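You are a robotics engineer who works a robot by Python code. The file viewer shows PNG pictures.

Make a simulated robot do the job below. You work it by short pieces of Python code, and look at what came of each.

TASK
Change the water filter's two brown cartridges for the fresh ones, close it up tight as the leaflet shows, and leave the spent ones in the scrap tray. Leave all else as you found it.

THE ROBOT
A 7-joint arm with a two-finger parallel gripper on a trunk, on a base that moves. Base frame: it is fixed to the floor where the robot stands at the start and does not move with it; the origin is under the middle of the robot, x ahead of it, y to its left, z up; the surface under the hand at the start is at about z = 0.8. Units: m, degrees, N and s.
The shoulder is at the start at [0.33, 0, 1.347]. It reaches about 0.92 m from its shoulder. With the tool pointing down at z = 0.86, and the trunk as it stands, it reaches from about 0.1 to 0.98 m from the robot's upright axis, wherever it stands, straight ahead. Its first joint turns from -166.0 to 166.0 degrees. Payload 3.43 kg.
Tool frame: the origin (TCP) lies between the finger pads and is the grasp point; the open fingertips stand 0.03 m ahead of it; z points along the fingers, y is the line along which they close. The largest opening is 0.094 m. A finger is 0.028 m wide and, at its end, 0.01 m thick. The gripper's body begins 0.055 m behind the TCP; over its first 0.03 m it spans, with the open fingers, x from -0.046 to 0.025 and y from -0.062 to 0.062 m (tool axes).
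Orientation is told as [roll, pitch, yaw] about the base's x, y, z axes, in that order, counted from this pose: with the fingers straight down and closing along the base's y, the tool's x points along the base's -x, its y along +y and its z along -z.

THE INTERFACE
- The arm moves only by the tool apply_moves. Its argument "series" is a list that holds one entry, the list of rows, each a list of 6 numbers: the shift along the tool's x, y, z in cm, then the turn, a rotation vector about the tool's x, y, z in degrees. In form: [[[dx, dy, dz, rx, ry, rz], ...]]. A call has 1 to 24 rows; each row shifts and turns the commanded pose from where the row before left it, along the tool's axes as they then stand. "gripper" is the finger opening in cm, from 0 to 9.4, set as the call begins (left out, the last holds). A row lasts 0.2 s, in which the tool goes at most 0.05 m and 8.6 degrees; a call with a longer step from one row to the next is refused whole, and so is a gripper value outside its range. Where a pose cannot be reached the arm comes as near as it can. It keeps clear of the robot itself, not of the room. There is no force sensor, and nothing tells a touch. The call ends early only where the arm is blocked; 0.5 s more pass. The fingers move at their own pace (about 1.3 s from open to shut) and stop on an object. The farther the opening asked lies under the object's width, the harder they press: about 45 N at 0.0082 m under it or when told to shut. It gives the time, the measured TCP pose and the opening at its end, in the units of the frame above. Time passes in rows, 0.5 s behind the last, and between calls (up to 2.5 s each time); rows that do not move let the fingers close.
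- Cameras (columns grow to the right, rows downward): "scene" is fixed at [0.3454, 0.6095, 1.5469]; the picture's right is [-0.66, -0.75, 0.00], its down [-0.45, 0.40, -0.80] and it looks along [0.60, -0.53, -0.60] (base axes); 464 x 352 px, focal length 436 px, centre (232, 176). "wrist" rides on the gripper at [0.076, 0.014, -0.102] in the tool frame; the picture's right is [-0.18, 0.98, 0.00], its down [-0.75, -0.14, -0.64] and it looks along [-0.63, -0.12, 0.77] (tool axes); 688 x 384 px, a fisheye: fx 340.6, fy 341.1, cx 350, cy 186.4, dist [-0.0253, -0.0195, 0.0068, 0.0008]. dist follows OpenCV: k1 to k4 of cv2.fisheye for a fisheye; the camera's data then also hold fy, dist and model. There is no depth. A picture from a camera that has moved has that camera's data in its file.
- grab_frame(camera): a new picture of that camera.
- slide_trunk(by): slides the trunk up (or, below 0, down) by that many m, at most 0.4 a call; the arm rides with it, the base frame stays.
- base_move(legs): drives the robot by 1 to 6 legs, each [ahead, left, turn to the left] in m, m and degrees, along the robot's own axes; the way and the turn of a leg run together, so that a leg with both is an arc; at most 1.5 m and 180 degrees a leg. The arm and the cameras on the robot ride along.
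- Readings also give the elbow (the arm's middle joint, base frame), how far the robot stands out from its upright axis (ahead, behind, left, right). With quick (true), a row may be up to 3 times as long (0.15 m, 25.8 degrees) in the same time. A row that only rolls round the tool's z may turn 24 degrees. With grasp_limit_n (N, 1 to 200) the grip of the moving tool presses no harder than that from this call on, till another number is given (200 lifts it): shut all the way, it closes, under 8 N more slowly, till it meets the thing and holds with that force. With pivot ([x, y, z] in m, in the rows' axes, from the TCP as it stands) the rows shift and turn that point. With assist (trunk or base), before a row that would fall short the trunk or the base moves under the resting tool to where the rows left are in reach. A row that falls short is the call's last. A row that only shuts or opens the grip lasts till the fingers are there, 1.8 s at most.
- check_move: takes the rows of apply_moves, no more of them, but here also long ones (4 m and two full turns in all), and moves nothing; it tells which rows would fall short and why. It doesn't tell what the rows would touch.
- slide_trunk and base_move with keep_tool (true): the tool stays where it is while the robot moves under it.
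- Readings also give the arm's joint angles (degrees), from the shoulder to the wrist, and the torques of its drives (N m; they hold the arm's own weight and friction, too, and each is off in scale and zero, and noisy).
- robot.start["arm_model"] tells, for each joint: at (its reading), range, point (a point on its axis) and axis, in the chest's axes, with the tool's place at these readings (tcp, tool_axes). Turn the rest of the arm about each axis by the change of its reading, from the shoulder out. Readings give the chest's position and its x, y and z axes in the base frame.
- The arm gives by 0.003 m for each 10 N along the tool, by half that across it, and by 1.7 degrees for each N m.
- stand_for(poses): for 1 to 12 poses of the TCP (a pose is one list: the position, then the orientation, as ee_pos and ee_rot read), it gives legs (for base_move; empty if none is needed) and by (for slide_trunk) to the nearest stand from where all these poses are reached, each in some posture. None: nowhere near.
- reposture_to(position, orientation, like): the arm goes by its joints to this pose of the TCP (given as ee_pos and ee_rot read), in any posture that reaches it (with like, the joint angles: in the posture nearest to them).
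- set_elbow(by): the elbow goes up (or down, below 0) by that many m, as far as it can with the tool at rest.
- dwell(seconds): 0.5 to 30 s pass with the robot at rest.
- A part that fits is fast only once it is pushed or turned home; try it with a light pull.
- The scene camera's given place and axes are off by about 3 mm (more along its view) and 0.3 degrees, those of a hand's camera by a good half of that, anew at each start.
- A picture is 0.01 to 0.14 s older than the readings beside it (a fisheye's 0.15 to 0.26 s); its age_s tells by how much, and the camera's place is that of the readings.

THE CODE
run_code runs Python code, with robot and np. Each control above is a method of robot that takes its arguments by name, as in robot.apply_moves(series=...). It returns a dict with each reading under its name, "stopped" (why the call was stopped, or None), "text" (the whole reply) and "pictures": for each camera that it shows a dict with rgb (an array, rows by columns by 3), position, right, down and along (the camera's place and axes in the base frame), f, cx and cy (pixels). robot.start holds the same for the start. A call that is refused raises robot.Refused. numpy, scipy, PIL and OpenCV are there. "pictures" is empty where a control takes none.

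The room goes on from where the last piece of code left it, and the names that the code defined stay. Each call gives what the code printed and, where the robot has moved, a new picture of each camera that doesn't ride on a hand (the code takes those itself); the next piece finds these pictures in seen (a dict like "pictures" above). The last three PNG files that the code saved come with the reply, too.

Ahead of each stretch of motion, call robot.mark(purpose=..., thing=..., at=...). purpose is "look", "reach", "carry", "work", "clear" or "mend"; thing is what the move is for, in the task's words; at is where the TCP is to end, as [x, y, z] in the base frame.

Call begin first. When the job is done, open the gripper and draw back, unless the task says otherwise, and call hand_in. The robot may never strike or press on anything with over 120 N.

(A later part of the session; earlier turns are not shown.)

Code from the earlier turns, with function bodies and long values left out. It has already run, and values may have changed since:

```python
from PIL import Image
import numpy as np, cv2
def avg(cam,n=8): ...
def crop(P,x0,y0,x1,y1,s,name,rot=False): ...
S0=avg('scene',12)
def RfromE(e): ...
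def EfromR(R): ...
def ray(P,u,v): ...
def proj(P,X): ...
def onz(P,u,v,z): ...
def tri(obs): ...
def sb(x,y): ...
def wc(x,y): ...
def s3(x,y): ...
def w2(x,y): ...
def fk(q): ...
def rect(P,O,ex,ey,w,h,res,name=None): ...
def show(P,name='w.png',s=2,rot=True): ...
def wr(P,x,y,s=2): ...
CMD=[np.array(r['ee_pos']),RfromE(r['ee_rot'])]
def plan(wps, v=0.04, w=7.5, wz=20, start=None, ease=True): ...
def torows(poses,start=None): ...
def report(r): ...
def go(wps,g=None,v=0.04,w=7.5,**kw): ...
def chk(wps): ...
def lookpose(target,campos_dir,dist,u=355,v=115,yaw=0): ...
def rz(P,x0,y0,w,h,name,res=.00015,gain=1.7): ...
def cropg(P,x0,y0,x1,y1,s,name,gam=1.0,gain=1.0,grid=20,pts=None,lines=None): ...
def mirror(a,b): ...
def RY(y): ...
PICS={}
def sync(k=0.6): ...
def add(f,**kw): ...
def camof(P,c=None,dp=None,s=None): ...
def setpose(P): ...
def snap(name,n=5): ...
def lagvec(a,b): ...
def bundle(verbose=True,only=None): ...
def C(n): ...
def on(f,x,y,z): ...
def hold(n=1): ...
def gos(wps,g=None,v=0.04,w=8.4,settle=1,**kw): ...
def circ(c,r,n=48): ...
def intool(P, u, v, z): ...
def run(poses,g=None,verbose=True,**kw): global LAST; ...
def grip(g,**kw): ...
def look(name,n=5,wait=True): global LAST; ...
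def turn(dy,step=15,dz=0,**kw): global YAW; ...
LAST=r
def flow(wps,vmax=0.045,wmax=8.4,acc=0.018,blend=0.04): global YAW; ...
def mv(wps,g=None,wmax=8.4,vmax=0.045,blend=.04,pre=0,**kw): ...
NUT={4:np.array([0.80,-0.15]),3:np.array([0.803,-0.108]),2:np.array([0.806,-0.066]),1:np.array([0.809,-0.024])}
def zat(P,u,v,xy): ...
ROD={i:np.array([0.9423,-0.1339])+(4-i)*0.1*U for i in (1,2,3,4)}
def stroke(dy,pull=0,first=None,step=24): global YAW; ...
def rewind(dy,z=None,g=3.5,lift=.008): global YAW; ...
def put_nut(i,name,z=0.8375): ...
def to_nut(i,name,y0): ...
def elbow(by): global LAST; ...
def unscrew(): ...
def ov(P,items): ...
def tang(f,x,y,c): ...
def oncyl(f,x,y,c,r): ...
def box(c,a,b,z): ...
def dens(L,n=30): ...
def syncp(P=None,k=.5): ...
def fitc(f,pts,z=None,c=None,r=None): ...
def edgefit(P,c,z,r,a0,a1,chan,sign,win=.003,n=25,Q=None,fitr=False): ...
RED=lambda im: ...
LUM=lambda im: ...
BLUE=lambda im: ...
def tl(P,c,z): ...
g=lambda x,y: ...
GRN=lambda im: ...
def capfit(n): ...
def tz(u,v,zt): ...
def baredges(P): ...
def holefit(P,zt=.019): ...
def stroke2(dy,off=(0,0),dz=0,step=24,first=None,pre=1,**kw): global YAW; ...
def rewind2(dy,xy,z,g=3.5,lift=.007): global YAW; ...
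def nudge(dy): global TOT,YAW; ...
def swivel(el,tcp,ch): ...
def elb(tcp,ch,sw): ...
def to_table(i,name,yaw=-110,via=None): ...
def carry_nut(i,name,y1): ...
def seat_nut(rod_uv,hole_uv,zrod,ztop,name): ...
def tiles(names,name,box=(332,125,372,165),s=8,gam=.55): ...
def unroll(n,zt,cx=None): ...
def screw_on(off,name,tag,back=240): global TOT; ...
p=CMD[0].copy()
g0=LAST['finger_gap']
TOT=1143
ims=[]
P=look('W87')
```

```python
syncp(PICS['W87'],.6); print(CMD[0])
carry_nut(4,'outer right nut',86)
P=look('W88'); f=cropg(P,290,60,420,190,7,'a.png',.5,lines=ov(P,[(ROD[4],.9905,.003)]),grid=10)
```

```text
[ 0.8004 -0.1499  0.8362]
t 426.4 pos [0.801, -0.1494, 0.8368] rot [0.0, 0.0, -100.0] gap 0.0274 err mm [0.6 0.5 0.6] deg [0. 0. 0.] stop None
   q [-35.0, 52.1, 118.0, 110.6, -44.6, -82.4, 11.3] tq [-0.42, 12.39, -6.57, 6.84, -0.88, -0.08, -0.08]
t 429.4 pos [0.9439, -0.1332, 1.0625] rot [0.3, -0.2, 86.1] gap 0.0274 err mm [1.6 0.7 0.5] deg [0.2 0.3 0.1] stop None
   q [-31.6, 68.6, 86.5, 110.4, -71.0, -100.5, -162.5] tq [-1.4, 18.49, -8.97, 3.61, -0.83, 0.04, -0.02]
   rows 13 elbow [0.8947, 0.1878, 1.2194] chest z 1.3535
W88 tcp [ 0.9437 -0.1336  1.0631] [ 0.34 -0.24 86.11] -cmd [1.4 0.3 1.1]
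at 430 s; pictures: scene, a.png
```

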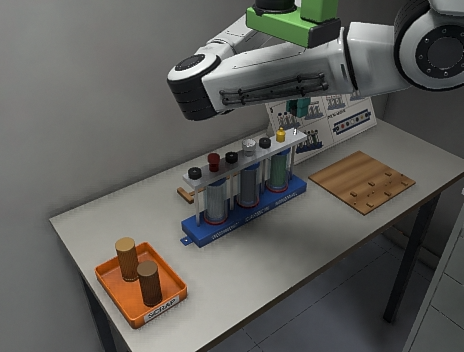

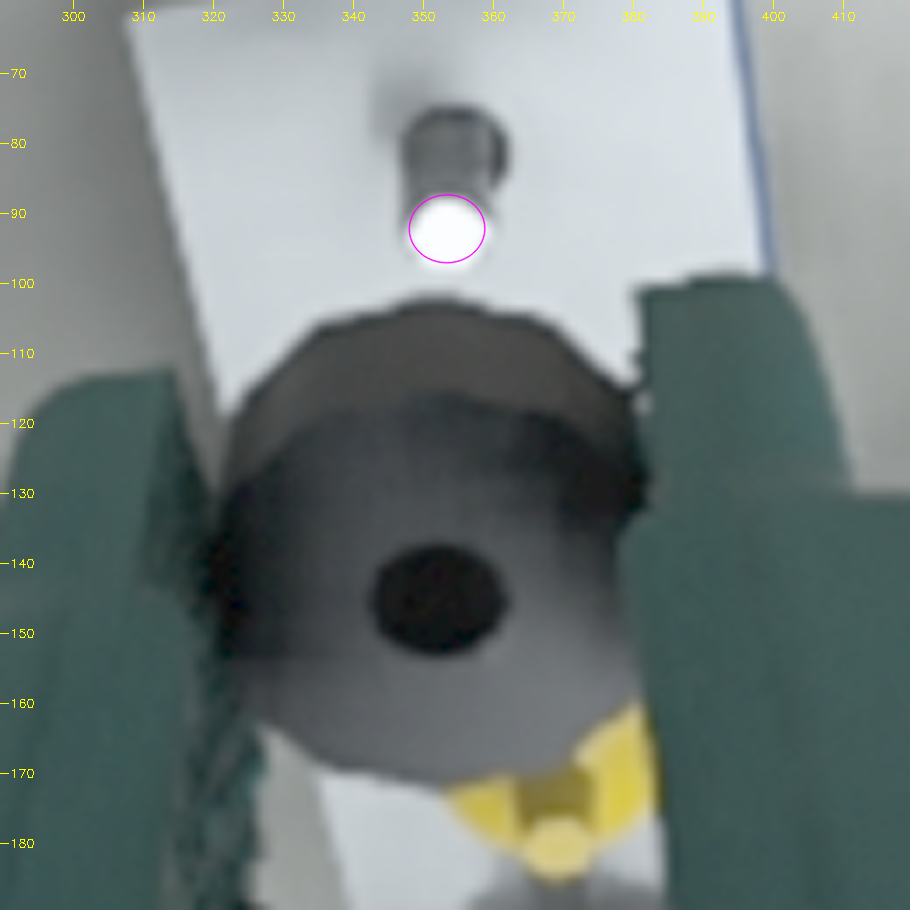

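```python
syncp(PICS['W88'],.7)
off=seat_nut((353.3,92.7),(352.2,145.2),.072,.019,'W89')
def screw_on(off,name,tag,back=300):
    global TOT
    robot.mark(purpose='work',thing=name,at=[*CMD[0][:2],1.010])
    cax=stroke2(-330,off=off,dz=.0015,first=12,pre=0); ax=cax[:2]
    P=snap(tag+'a'); ims=[unroll(tag+'a',.0185)]
    for z in (1.0132,1.012):
        if LAST['stopped']: return
        r=rewind2(330,ax,z); print('   elbow',r['elbow']); stroke2(-330)
    if LAST['stopped']: return
    rewind2(back,ax,1.0105); stroke2(-144,step=18); TOT=990+144
    lag,t7=0,LAST['joint torques'][6]; g0=LAST['finger_gap']; snap(tag+'b'); ims.append(unroll(tag+'b',.0185))
    for k in range(10):
        if t7>.62 or LAST['finger_gap']>max(g0,.0272)+.00025: break
        lag,t7=nudge(-15); snap(tag+'c%d'%k,3); ims.append(unroll(tag+'c%d'%k,.0185))
    while len(ims)%4: ims.append(ims[0]*0)
    Image.fromarray(np.vstack([np.hstack(ims[i:i+4]) for i in range(0,len(ims),4)])).save('a.png')
if 0.001<LAST['ee_pos'][2]-CMD[0][2]<0.0055 and LAST['ee_pos'][2]<1.017: screw_on(off,'outer right nut','N4')
```

```text
[0.74 0.85] [ 0.41 -0.27] [-1.1403 -0.2511]
t 431.6 pos [0.9434, -0.1346, 1.0172] rot [0.3, -0.3, 86.0] gap 0.0274 err mm [ 1.2 -0.9 -2.3] deg [0.3 0.3 0. ] stop None
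   q [-32.7, 64.9, 90.4, 108.6, -66.0, -97.7, -160.4] tq [-0.32, 16.56, -8.72, 5.19, -1.11, 0.36, -0.11]
   rows 6 elbow [0.8841, 0.1896, 1.1963] chest z 1.3533
t 432.1 pos [0.9428, -0.1344, 1.0134] rot [0.2, -0.3, 86.0] gap 0.0271 err mm [ 0.6 -0.7  1.9] deg [0.3 0.2 0. ] stop None
   q [-32.9, 64.5, 90.9, 108.4, -65.4, -97.3, -160.2] tq [1.29, 13.74, -6.09, 3.87, -0.73, 0.53, -0.05]
   rows 2 elbow [0.8823, 0.1903, 1.1932] chest z 1.3537
W89 tcp [ 0.9422 -0.1349  1.0136] [-0.01 -0.24 86.03] -cmd [-0.  -1.2  2.1]
t 435.6 pos [0.9415, -0.1338, 1.0128] rot [0.0, -0.1, 116.6] gap 0.0271 err mm [-0.5  0.1  0.9] deg [0.1 0.  0.6] stop None
   q [-26.0, 92.5, 112.5, 108.1, -85.2, -67.8, 160.9] tq [1.4, 16.76, -8.71, 2.68, -1.47, 0.82, -0.08]
N4a tcp [ 0.9415 -0.133   1.0122] [  0.23  -0.   116.72] -cmd [-0.6  0.9  0.4]
t 439.3 pos [0.9421, -0.134, 1.0127] rot [0.2, 0.0, 86.5] gap 0.0352 err mm [-0.3  0.1 -0.5] deg [0.  0.2 0.5] stop None
   q [-31.1, 75.4, 98.0, 108.4, -73.7, -87.3, -165.0] tq [-0.57, 18.62, -9.17, 3.5, -0.98, 0.04, -0.03]
   elbow [0.9071, 0.1928, 1.242]
t 443.5 pos [0.9426, -0.1358, 1.0113] rot [-0.1, 0.0, 115.9] gap 0.0269 err mm [ 0.2 -1.7 -0.8] deg [ 0.  -0.1 -0.1] stop None
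   q [-25.2, 93.9, 113.3, 108.1, -86.2, -66.7, 161.2] tq [0.11, 18.77, -8.42, 2.93, -1.44, -0.25, -0.03]
t 447.5 pos [0.942, -0.1352, 1.0091] rot [0.3, 0.1, 86.3] gap 0.035 err mm [-0.4 -1.1 -2.9] deg [-0.1  0.3  0.3] stop None
   q [-30.1, 80.2, 101.9, 108.2, -77.2, -81.9, -166.4] tq [-0.67, 19.76, -9.43, 3.46, -0.83, -0.1, -0.02]
   elbow [0.9158, 0.1903, 1.2708]
t 451.6 pos [0.9423, -0.1344, 1.0089] rot [0.0, 0.0, 116.1] gap 0.0272 err mm [-0.1 -0.3 -2. ] deg [0.  0.  0.1] stop None
   q [-24.9, 91.5, 114.7, 106.8, -83.9, -65.9, 161.0] tq [-0.28, 18.71, -7.8, 3.53, -1.16, -0.22, -0.09]
t 455.3 pos [0.9421, -0.1345, 1.0084] rot [0.2, 0.2, 56.6] gap 0.0354 err mm [-0.3 -0.4 -2.1] deg [-0.1  0.3  0.6] stop None
   q [-31.5, 72.8, 98.6, 107.4, -71.2, -87.2, -134.2] tq [-1.11, 18.35, -9.19, 3.88, -0.88, 0.03, 0.06]
t 458.2 pos [0.9434, -0.1333, 1.0069] rot [0.1, 0.2, -87.5] gap 0.0273 err mm [ 1.   0.8 -3.1] deg [ 0.2 -0.1  0.5] stop None
   q [-27.9, 84.7, 108.8, 107.0, -78.9, -73.9, 5.9] tq [1.35, 19.54, -10.37, 4.09, -1.39, 0.7, 0.17]
N4b tcp [ 0.9428 -0.1327  1.008 ] [  0.19   0.15 -87.33] -cmd [ 0.3  1.5 -2. ]
tot 1149 yaw -103.0 lag 0.7 t7 0.23 gap 0.0273 dz -3.2 None
N4c0 tcp [ 0.944  -0.1347  1.0072] [   0.2    -0.07 -102.18] -cmd [ 1.6 -0.6 -2.8]
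tot 1164 yaw -118.0 lag 0.8 t7 0.22 gap 0.0273 dz -3.2 None
N4c1 tcp [ 0.9423 -0.134   1.0086] [   0.03    0.02 -117.03] -cmd [-0.2  0.1 -1.4]
tot 1179 yaw -133.0 lag 1.0 t7 0.3 gap 0.0273 dz -3.2 None
N4c2 tcp [ 0.9416 -0.1346  1.0071] [   0.18    0.14 -131.97] -cmd [-0.9 -0.4 -2.9]
tot 1194 yaw -148.0 lag 0.9 t7 0.36 gap 0.0273 dz -3.3 None
N4c3 tcp [ 0.9419 -0.1348  1.0078] [  -0.11    0.15 -147.04] -cmd [-0.5 -0.7 -2.2]
tot 1209 yaw -163.0 lag 0.9 t7 0.43 gap 0.0273 dz -3.3 None
N4c4 tcp [ 0.9437 -0.1347  1.0086] [  -0.     -0.01 -161.94] -cmd [ 1.2 -0.6 -1.4]
tot 1224 yaw -178.0 lag 1.2 t7 0.43 gap 0.0273 dz -3.3 None
N4c5 tcp [ 0.9436 -0.1355  1.0074] [   0.01   -0.06 -176.67] -cmd [ 1.2 -1.3 -2.6]
tot 1239 yaw -193.0 lag 1.4 t7 0.6 gap 0.0274 dz -2.3 None
N4c6 tcp [ 0.9421 -0.1347  1.0077] [  0.05  -0.37 168.56] -cmd [-0.3 -0.5 -2.3]
tot 1254 yaw -208.0 lag 0.8 t7 0.36 gap 0.0278 dz -2.3 None
N4c7 tcp [ 0.9423 -0.135   1.0084] [ -0.25  -0.3  153.01] -cmd [-0.2 -0.8 -1.6]
at 463 s; pictures: scene, b.png, a.png
```

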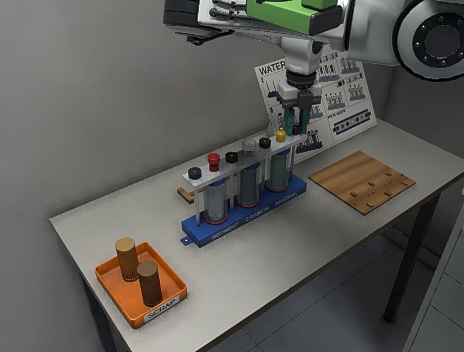

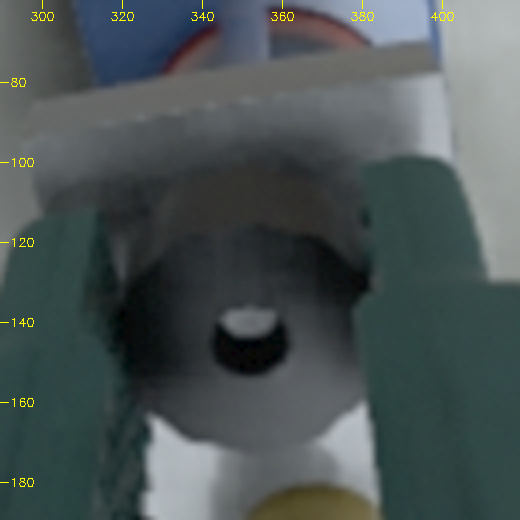

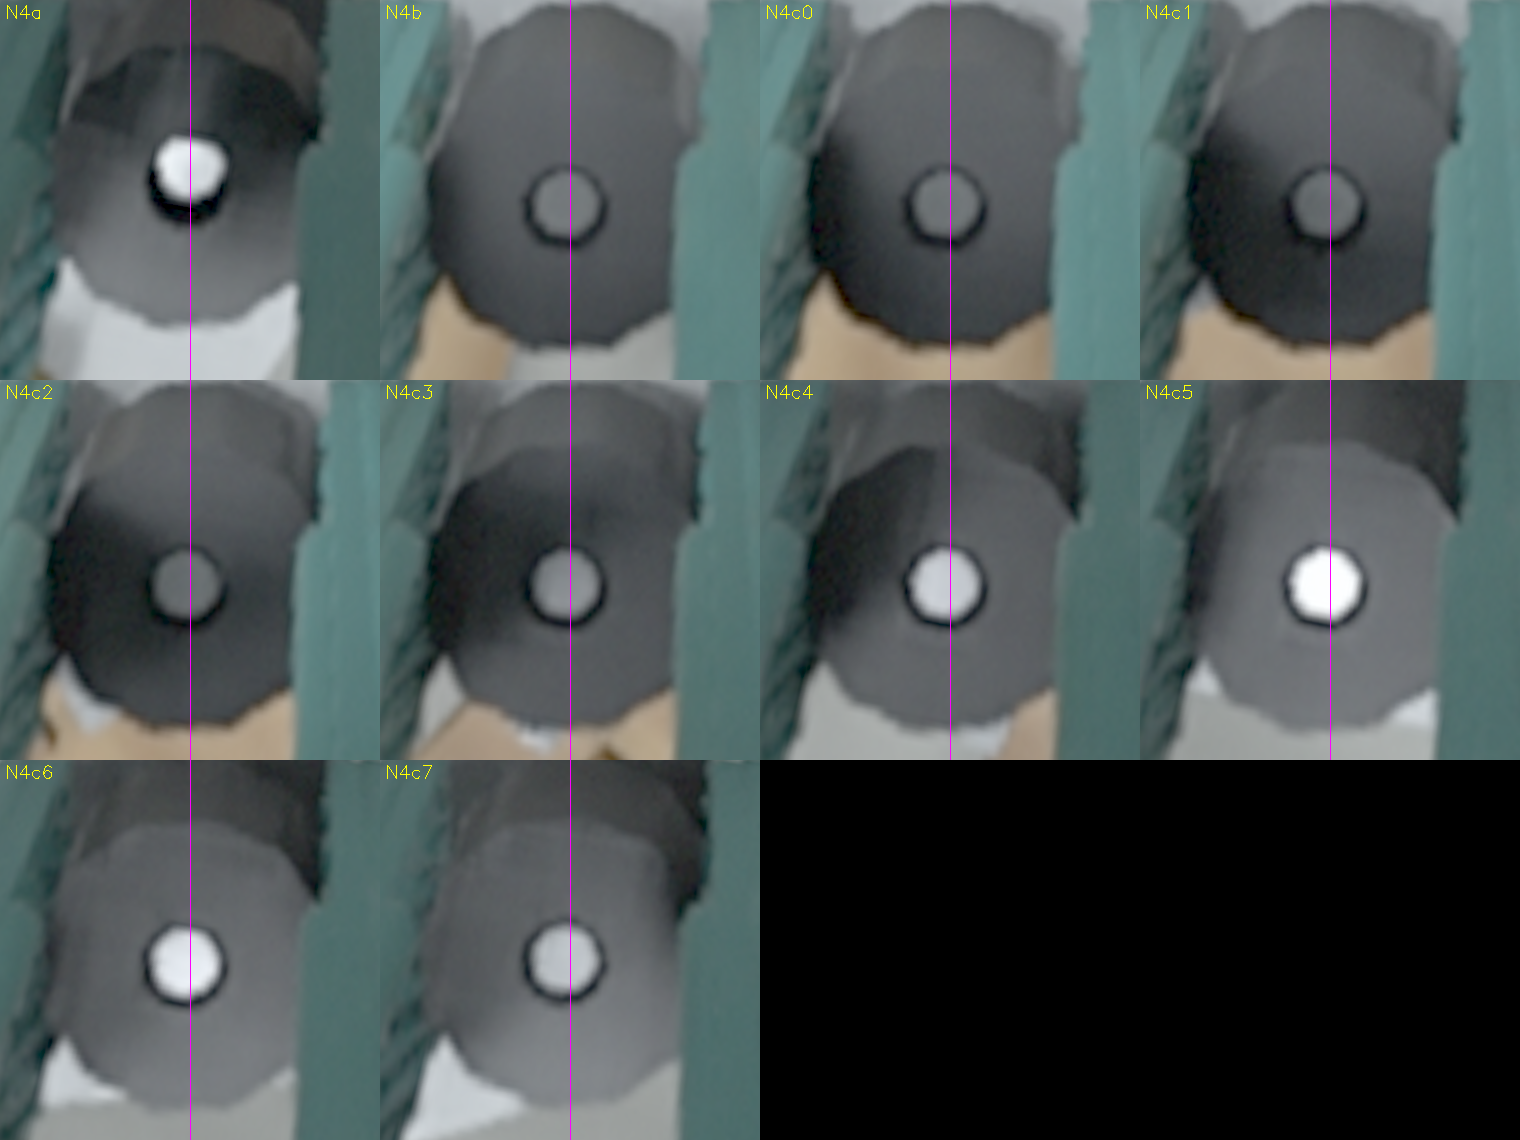

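```python
p=CMD[0].copy()
wps=[([p[0],p[1],1.09],None,.03),([0.80,-0.22,1.18],-120)]
try:
    print(chk(wps))
except Exception as e:
    print('chk',e)
robot.mark(purpose='clear',thing='outer right nut of the water filter',at=[0.80,-0.22,1.18])
grip(3.8)
r=mv([([p[0],p[1],1.075],None,.03)])
print(r['ee_pos'],r['finger_gap'],r['stopped'])
r=mv([([0.80,-0.22,1.18],-120)],g=9.4,wmax=15)
print(r['ee_pos'],r['ee_rot'],r['finger_gap'],r['stopped'])
S=avg('scene',10); cropg(S,175,115,315,250,7,'b.png',.8)
```

```text
chk matmul: Input operand 1 does not have enough dimensions (has 0, gufunc core with signature (n?,k),(k,m?)->(n?,m?) requires 1)
t 463.7 pos [0.9421, -0.1356, 1.0075] rot [0.2, -0.4, 152.1] gap 0.0376 err mm [-0.3 -1.5 -2.5] deg [0.  0.4 0.1] stop None
   q [-25.4, 88.9, 114.0, 105.9, -82.3, -67.3, 125.5] tq [-0.93, 18.96, -8.93, 2.08, -0.87, 0.07, 0.04]
t 464.8 pos [0.9425, -0.1336, 1.073] rot [0.2, -0.4, 152.3] gap 0.0376 err mm [ 0.1  0.5 -2. ] deg [0.  0.4 0.3] stop None
   q [-27.4, 94.0, 107.7, 109.6, -88.2, -72.0, 125.9] tq [-1.03, 18.84, -8.97, 1.72, -0.88, -0.03, 0.02]
   rows 3 elbow [0.9244, 0.1765, 1.3819] chest z 1.3661
[0.9425, -0.1336, 1.073] 0.0376 None
t 466.7 pos [0.7997, -0.2227, 1.1767] rot [-0.1, -0.2, -119.9] gap 0.0939 err mm [-0.3 -2.7 -3.3] deg [-0.1  0.2  0.1] stop None
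   q [-10.6, 103.6, 96.3, 123.5, -98.3, -77.2, 8.6] tq [-1.39, 17.5, -8.4, 0.77, -0.82, 0.03, -0.11]
   rows 7 elbow [0.9452, 0.0698, 1.452] chest z 1.3659
[0.7997, -0.2227, 1.1767] [-0.1, -0.2, -119.9] 0.0939 None
at 467 s; pictures: scene, b.png
```

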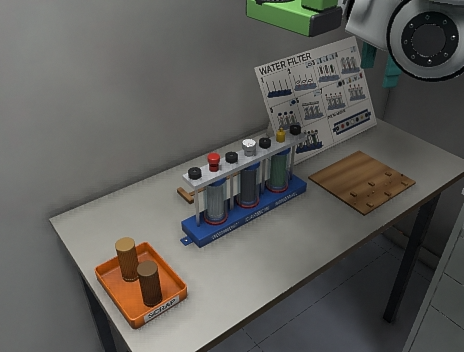

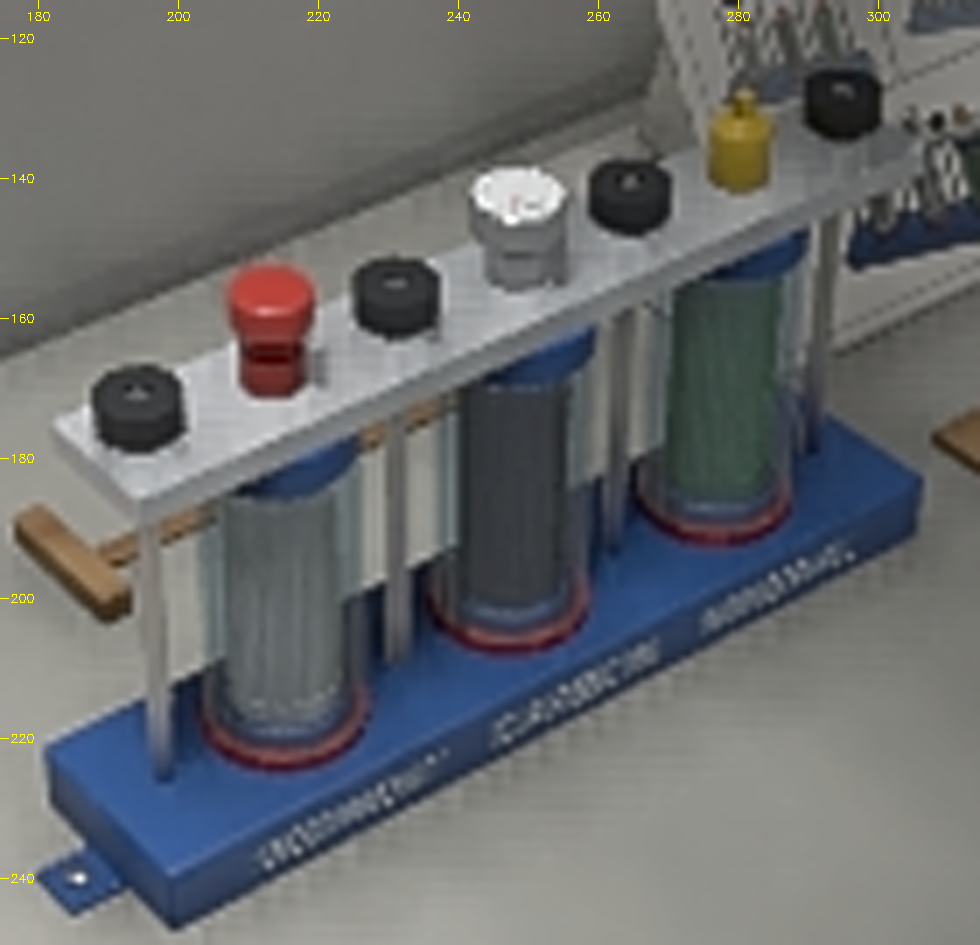

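```python
from PIL import Image
a=np.asarray(S0['rgb']).astype(float); b=np.asarray(S['rgb']).astype(float)
def up(im,box,s):
    x0,y0,x1,y1=box
    im=(255*(np.clip(im[y0:y1,x0:x1],0,255)/255)**.8).astype(np.uint8)
    return np.asarray(Image.fromarray(im).resize(((x1-x0)*s,(y1-y0)*s),Image.BICUBIC))
Image.fromarray(np.hstack([up(a,(175,115,315,250),5),up(b,(175,115,315,250),5)])).save('cmp1.png')
Image.fromarray(np.vstack([up(a,(40,20,440,345),2),up(b,(40,20,440,345),2)])).save('cmp2.png')
W=avg('wrist',5)
Image.fromarray(np.clip(W['rgb'],0,255).astype(np.uint8)).resize((1376,768),Image.BICUBIC).save('w.png')
```

```text
at 467 s; pictures: cmp1.png, cmp2.png, w.png
```

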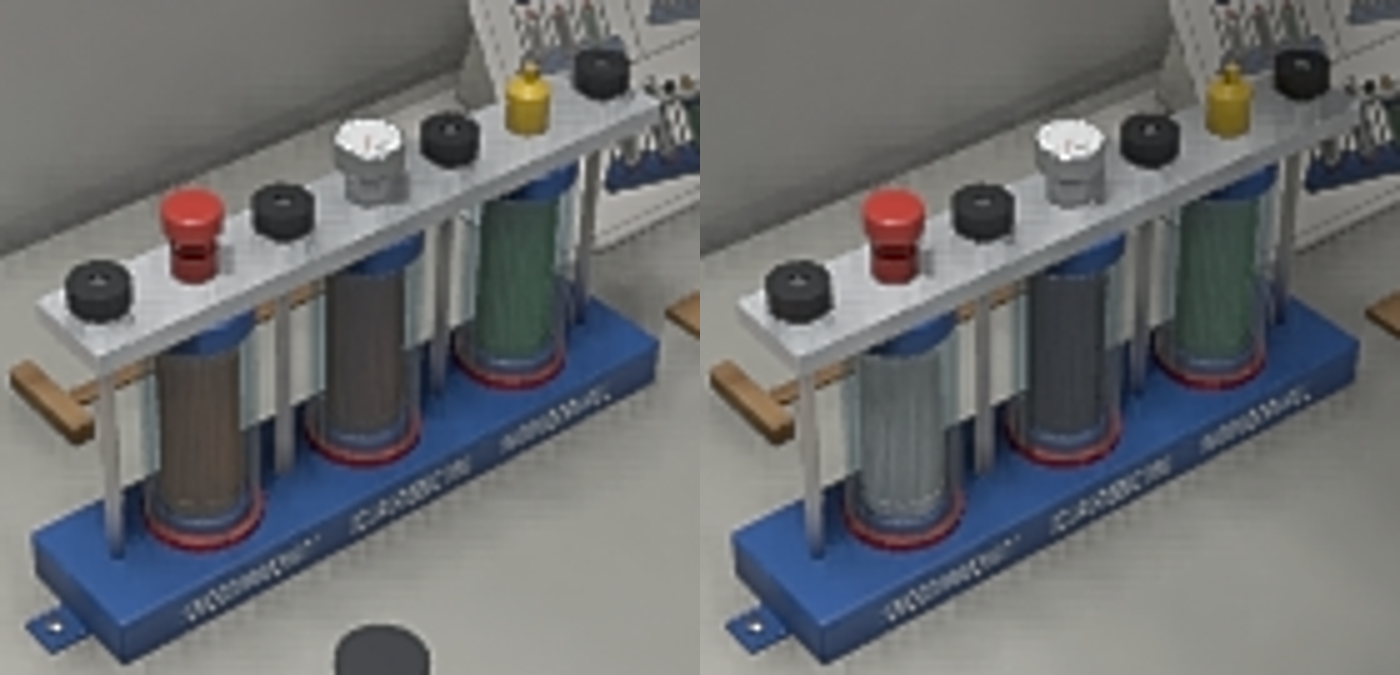

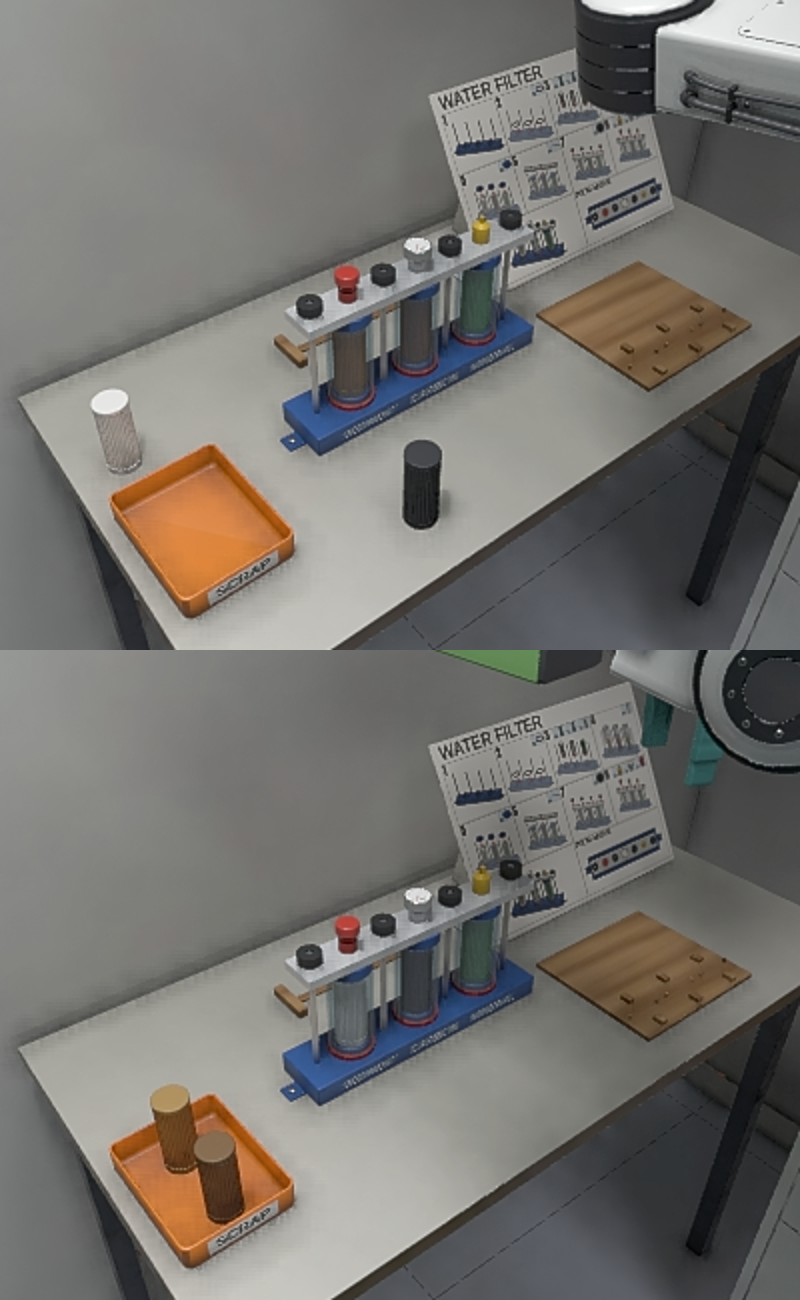

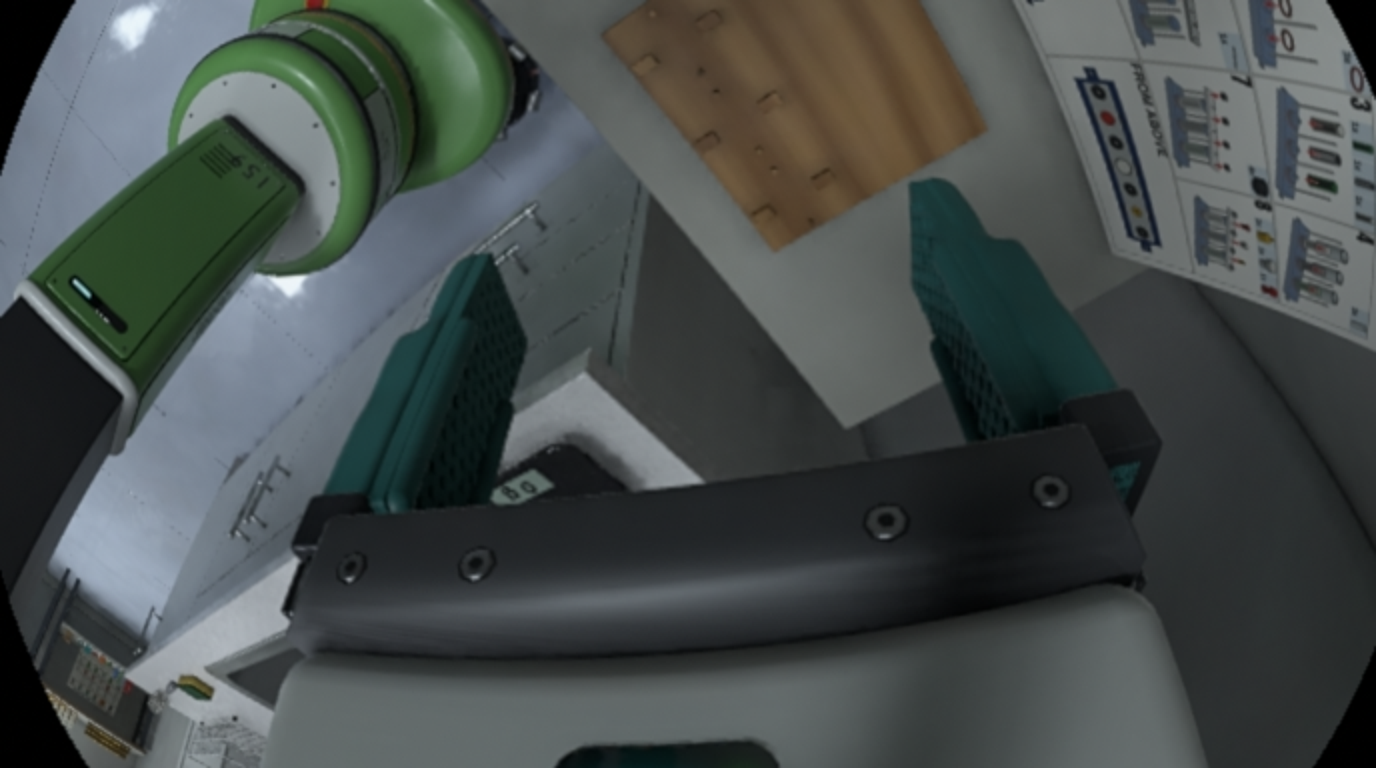

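Request:
hand_in()

```text
Handed in.
```

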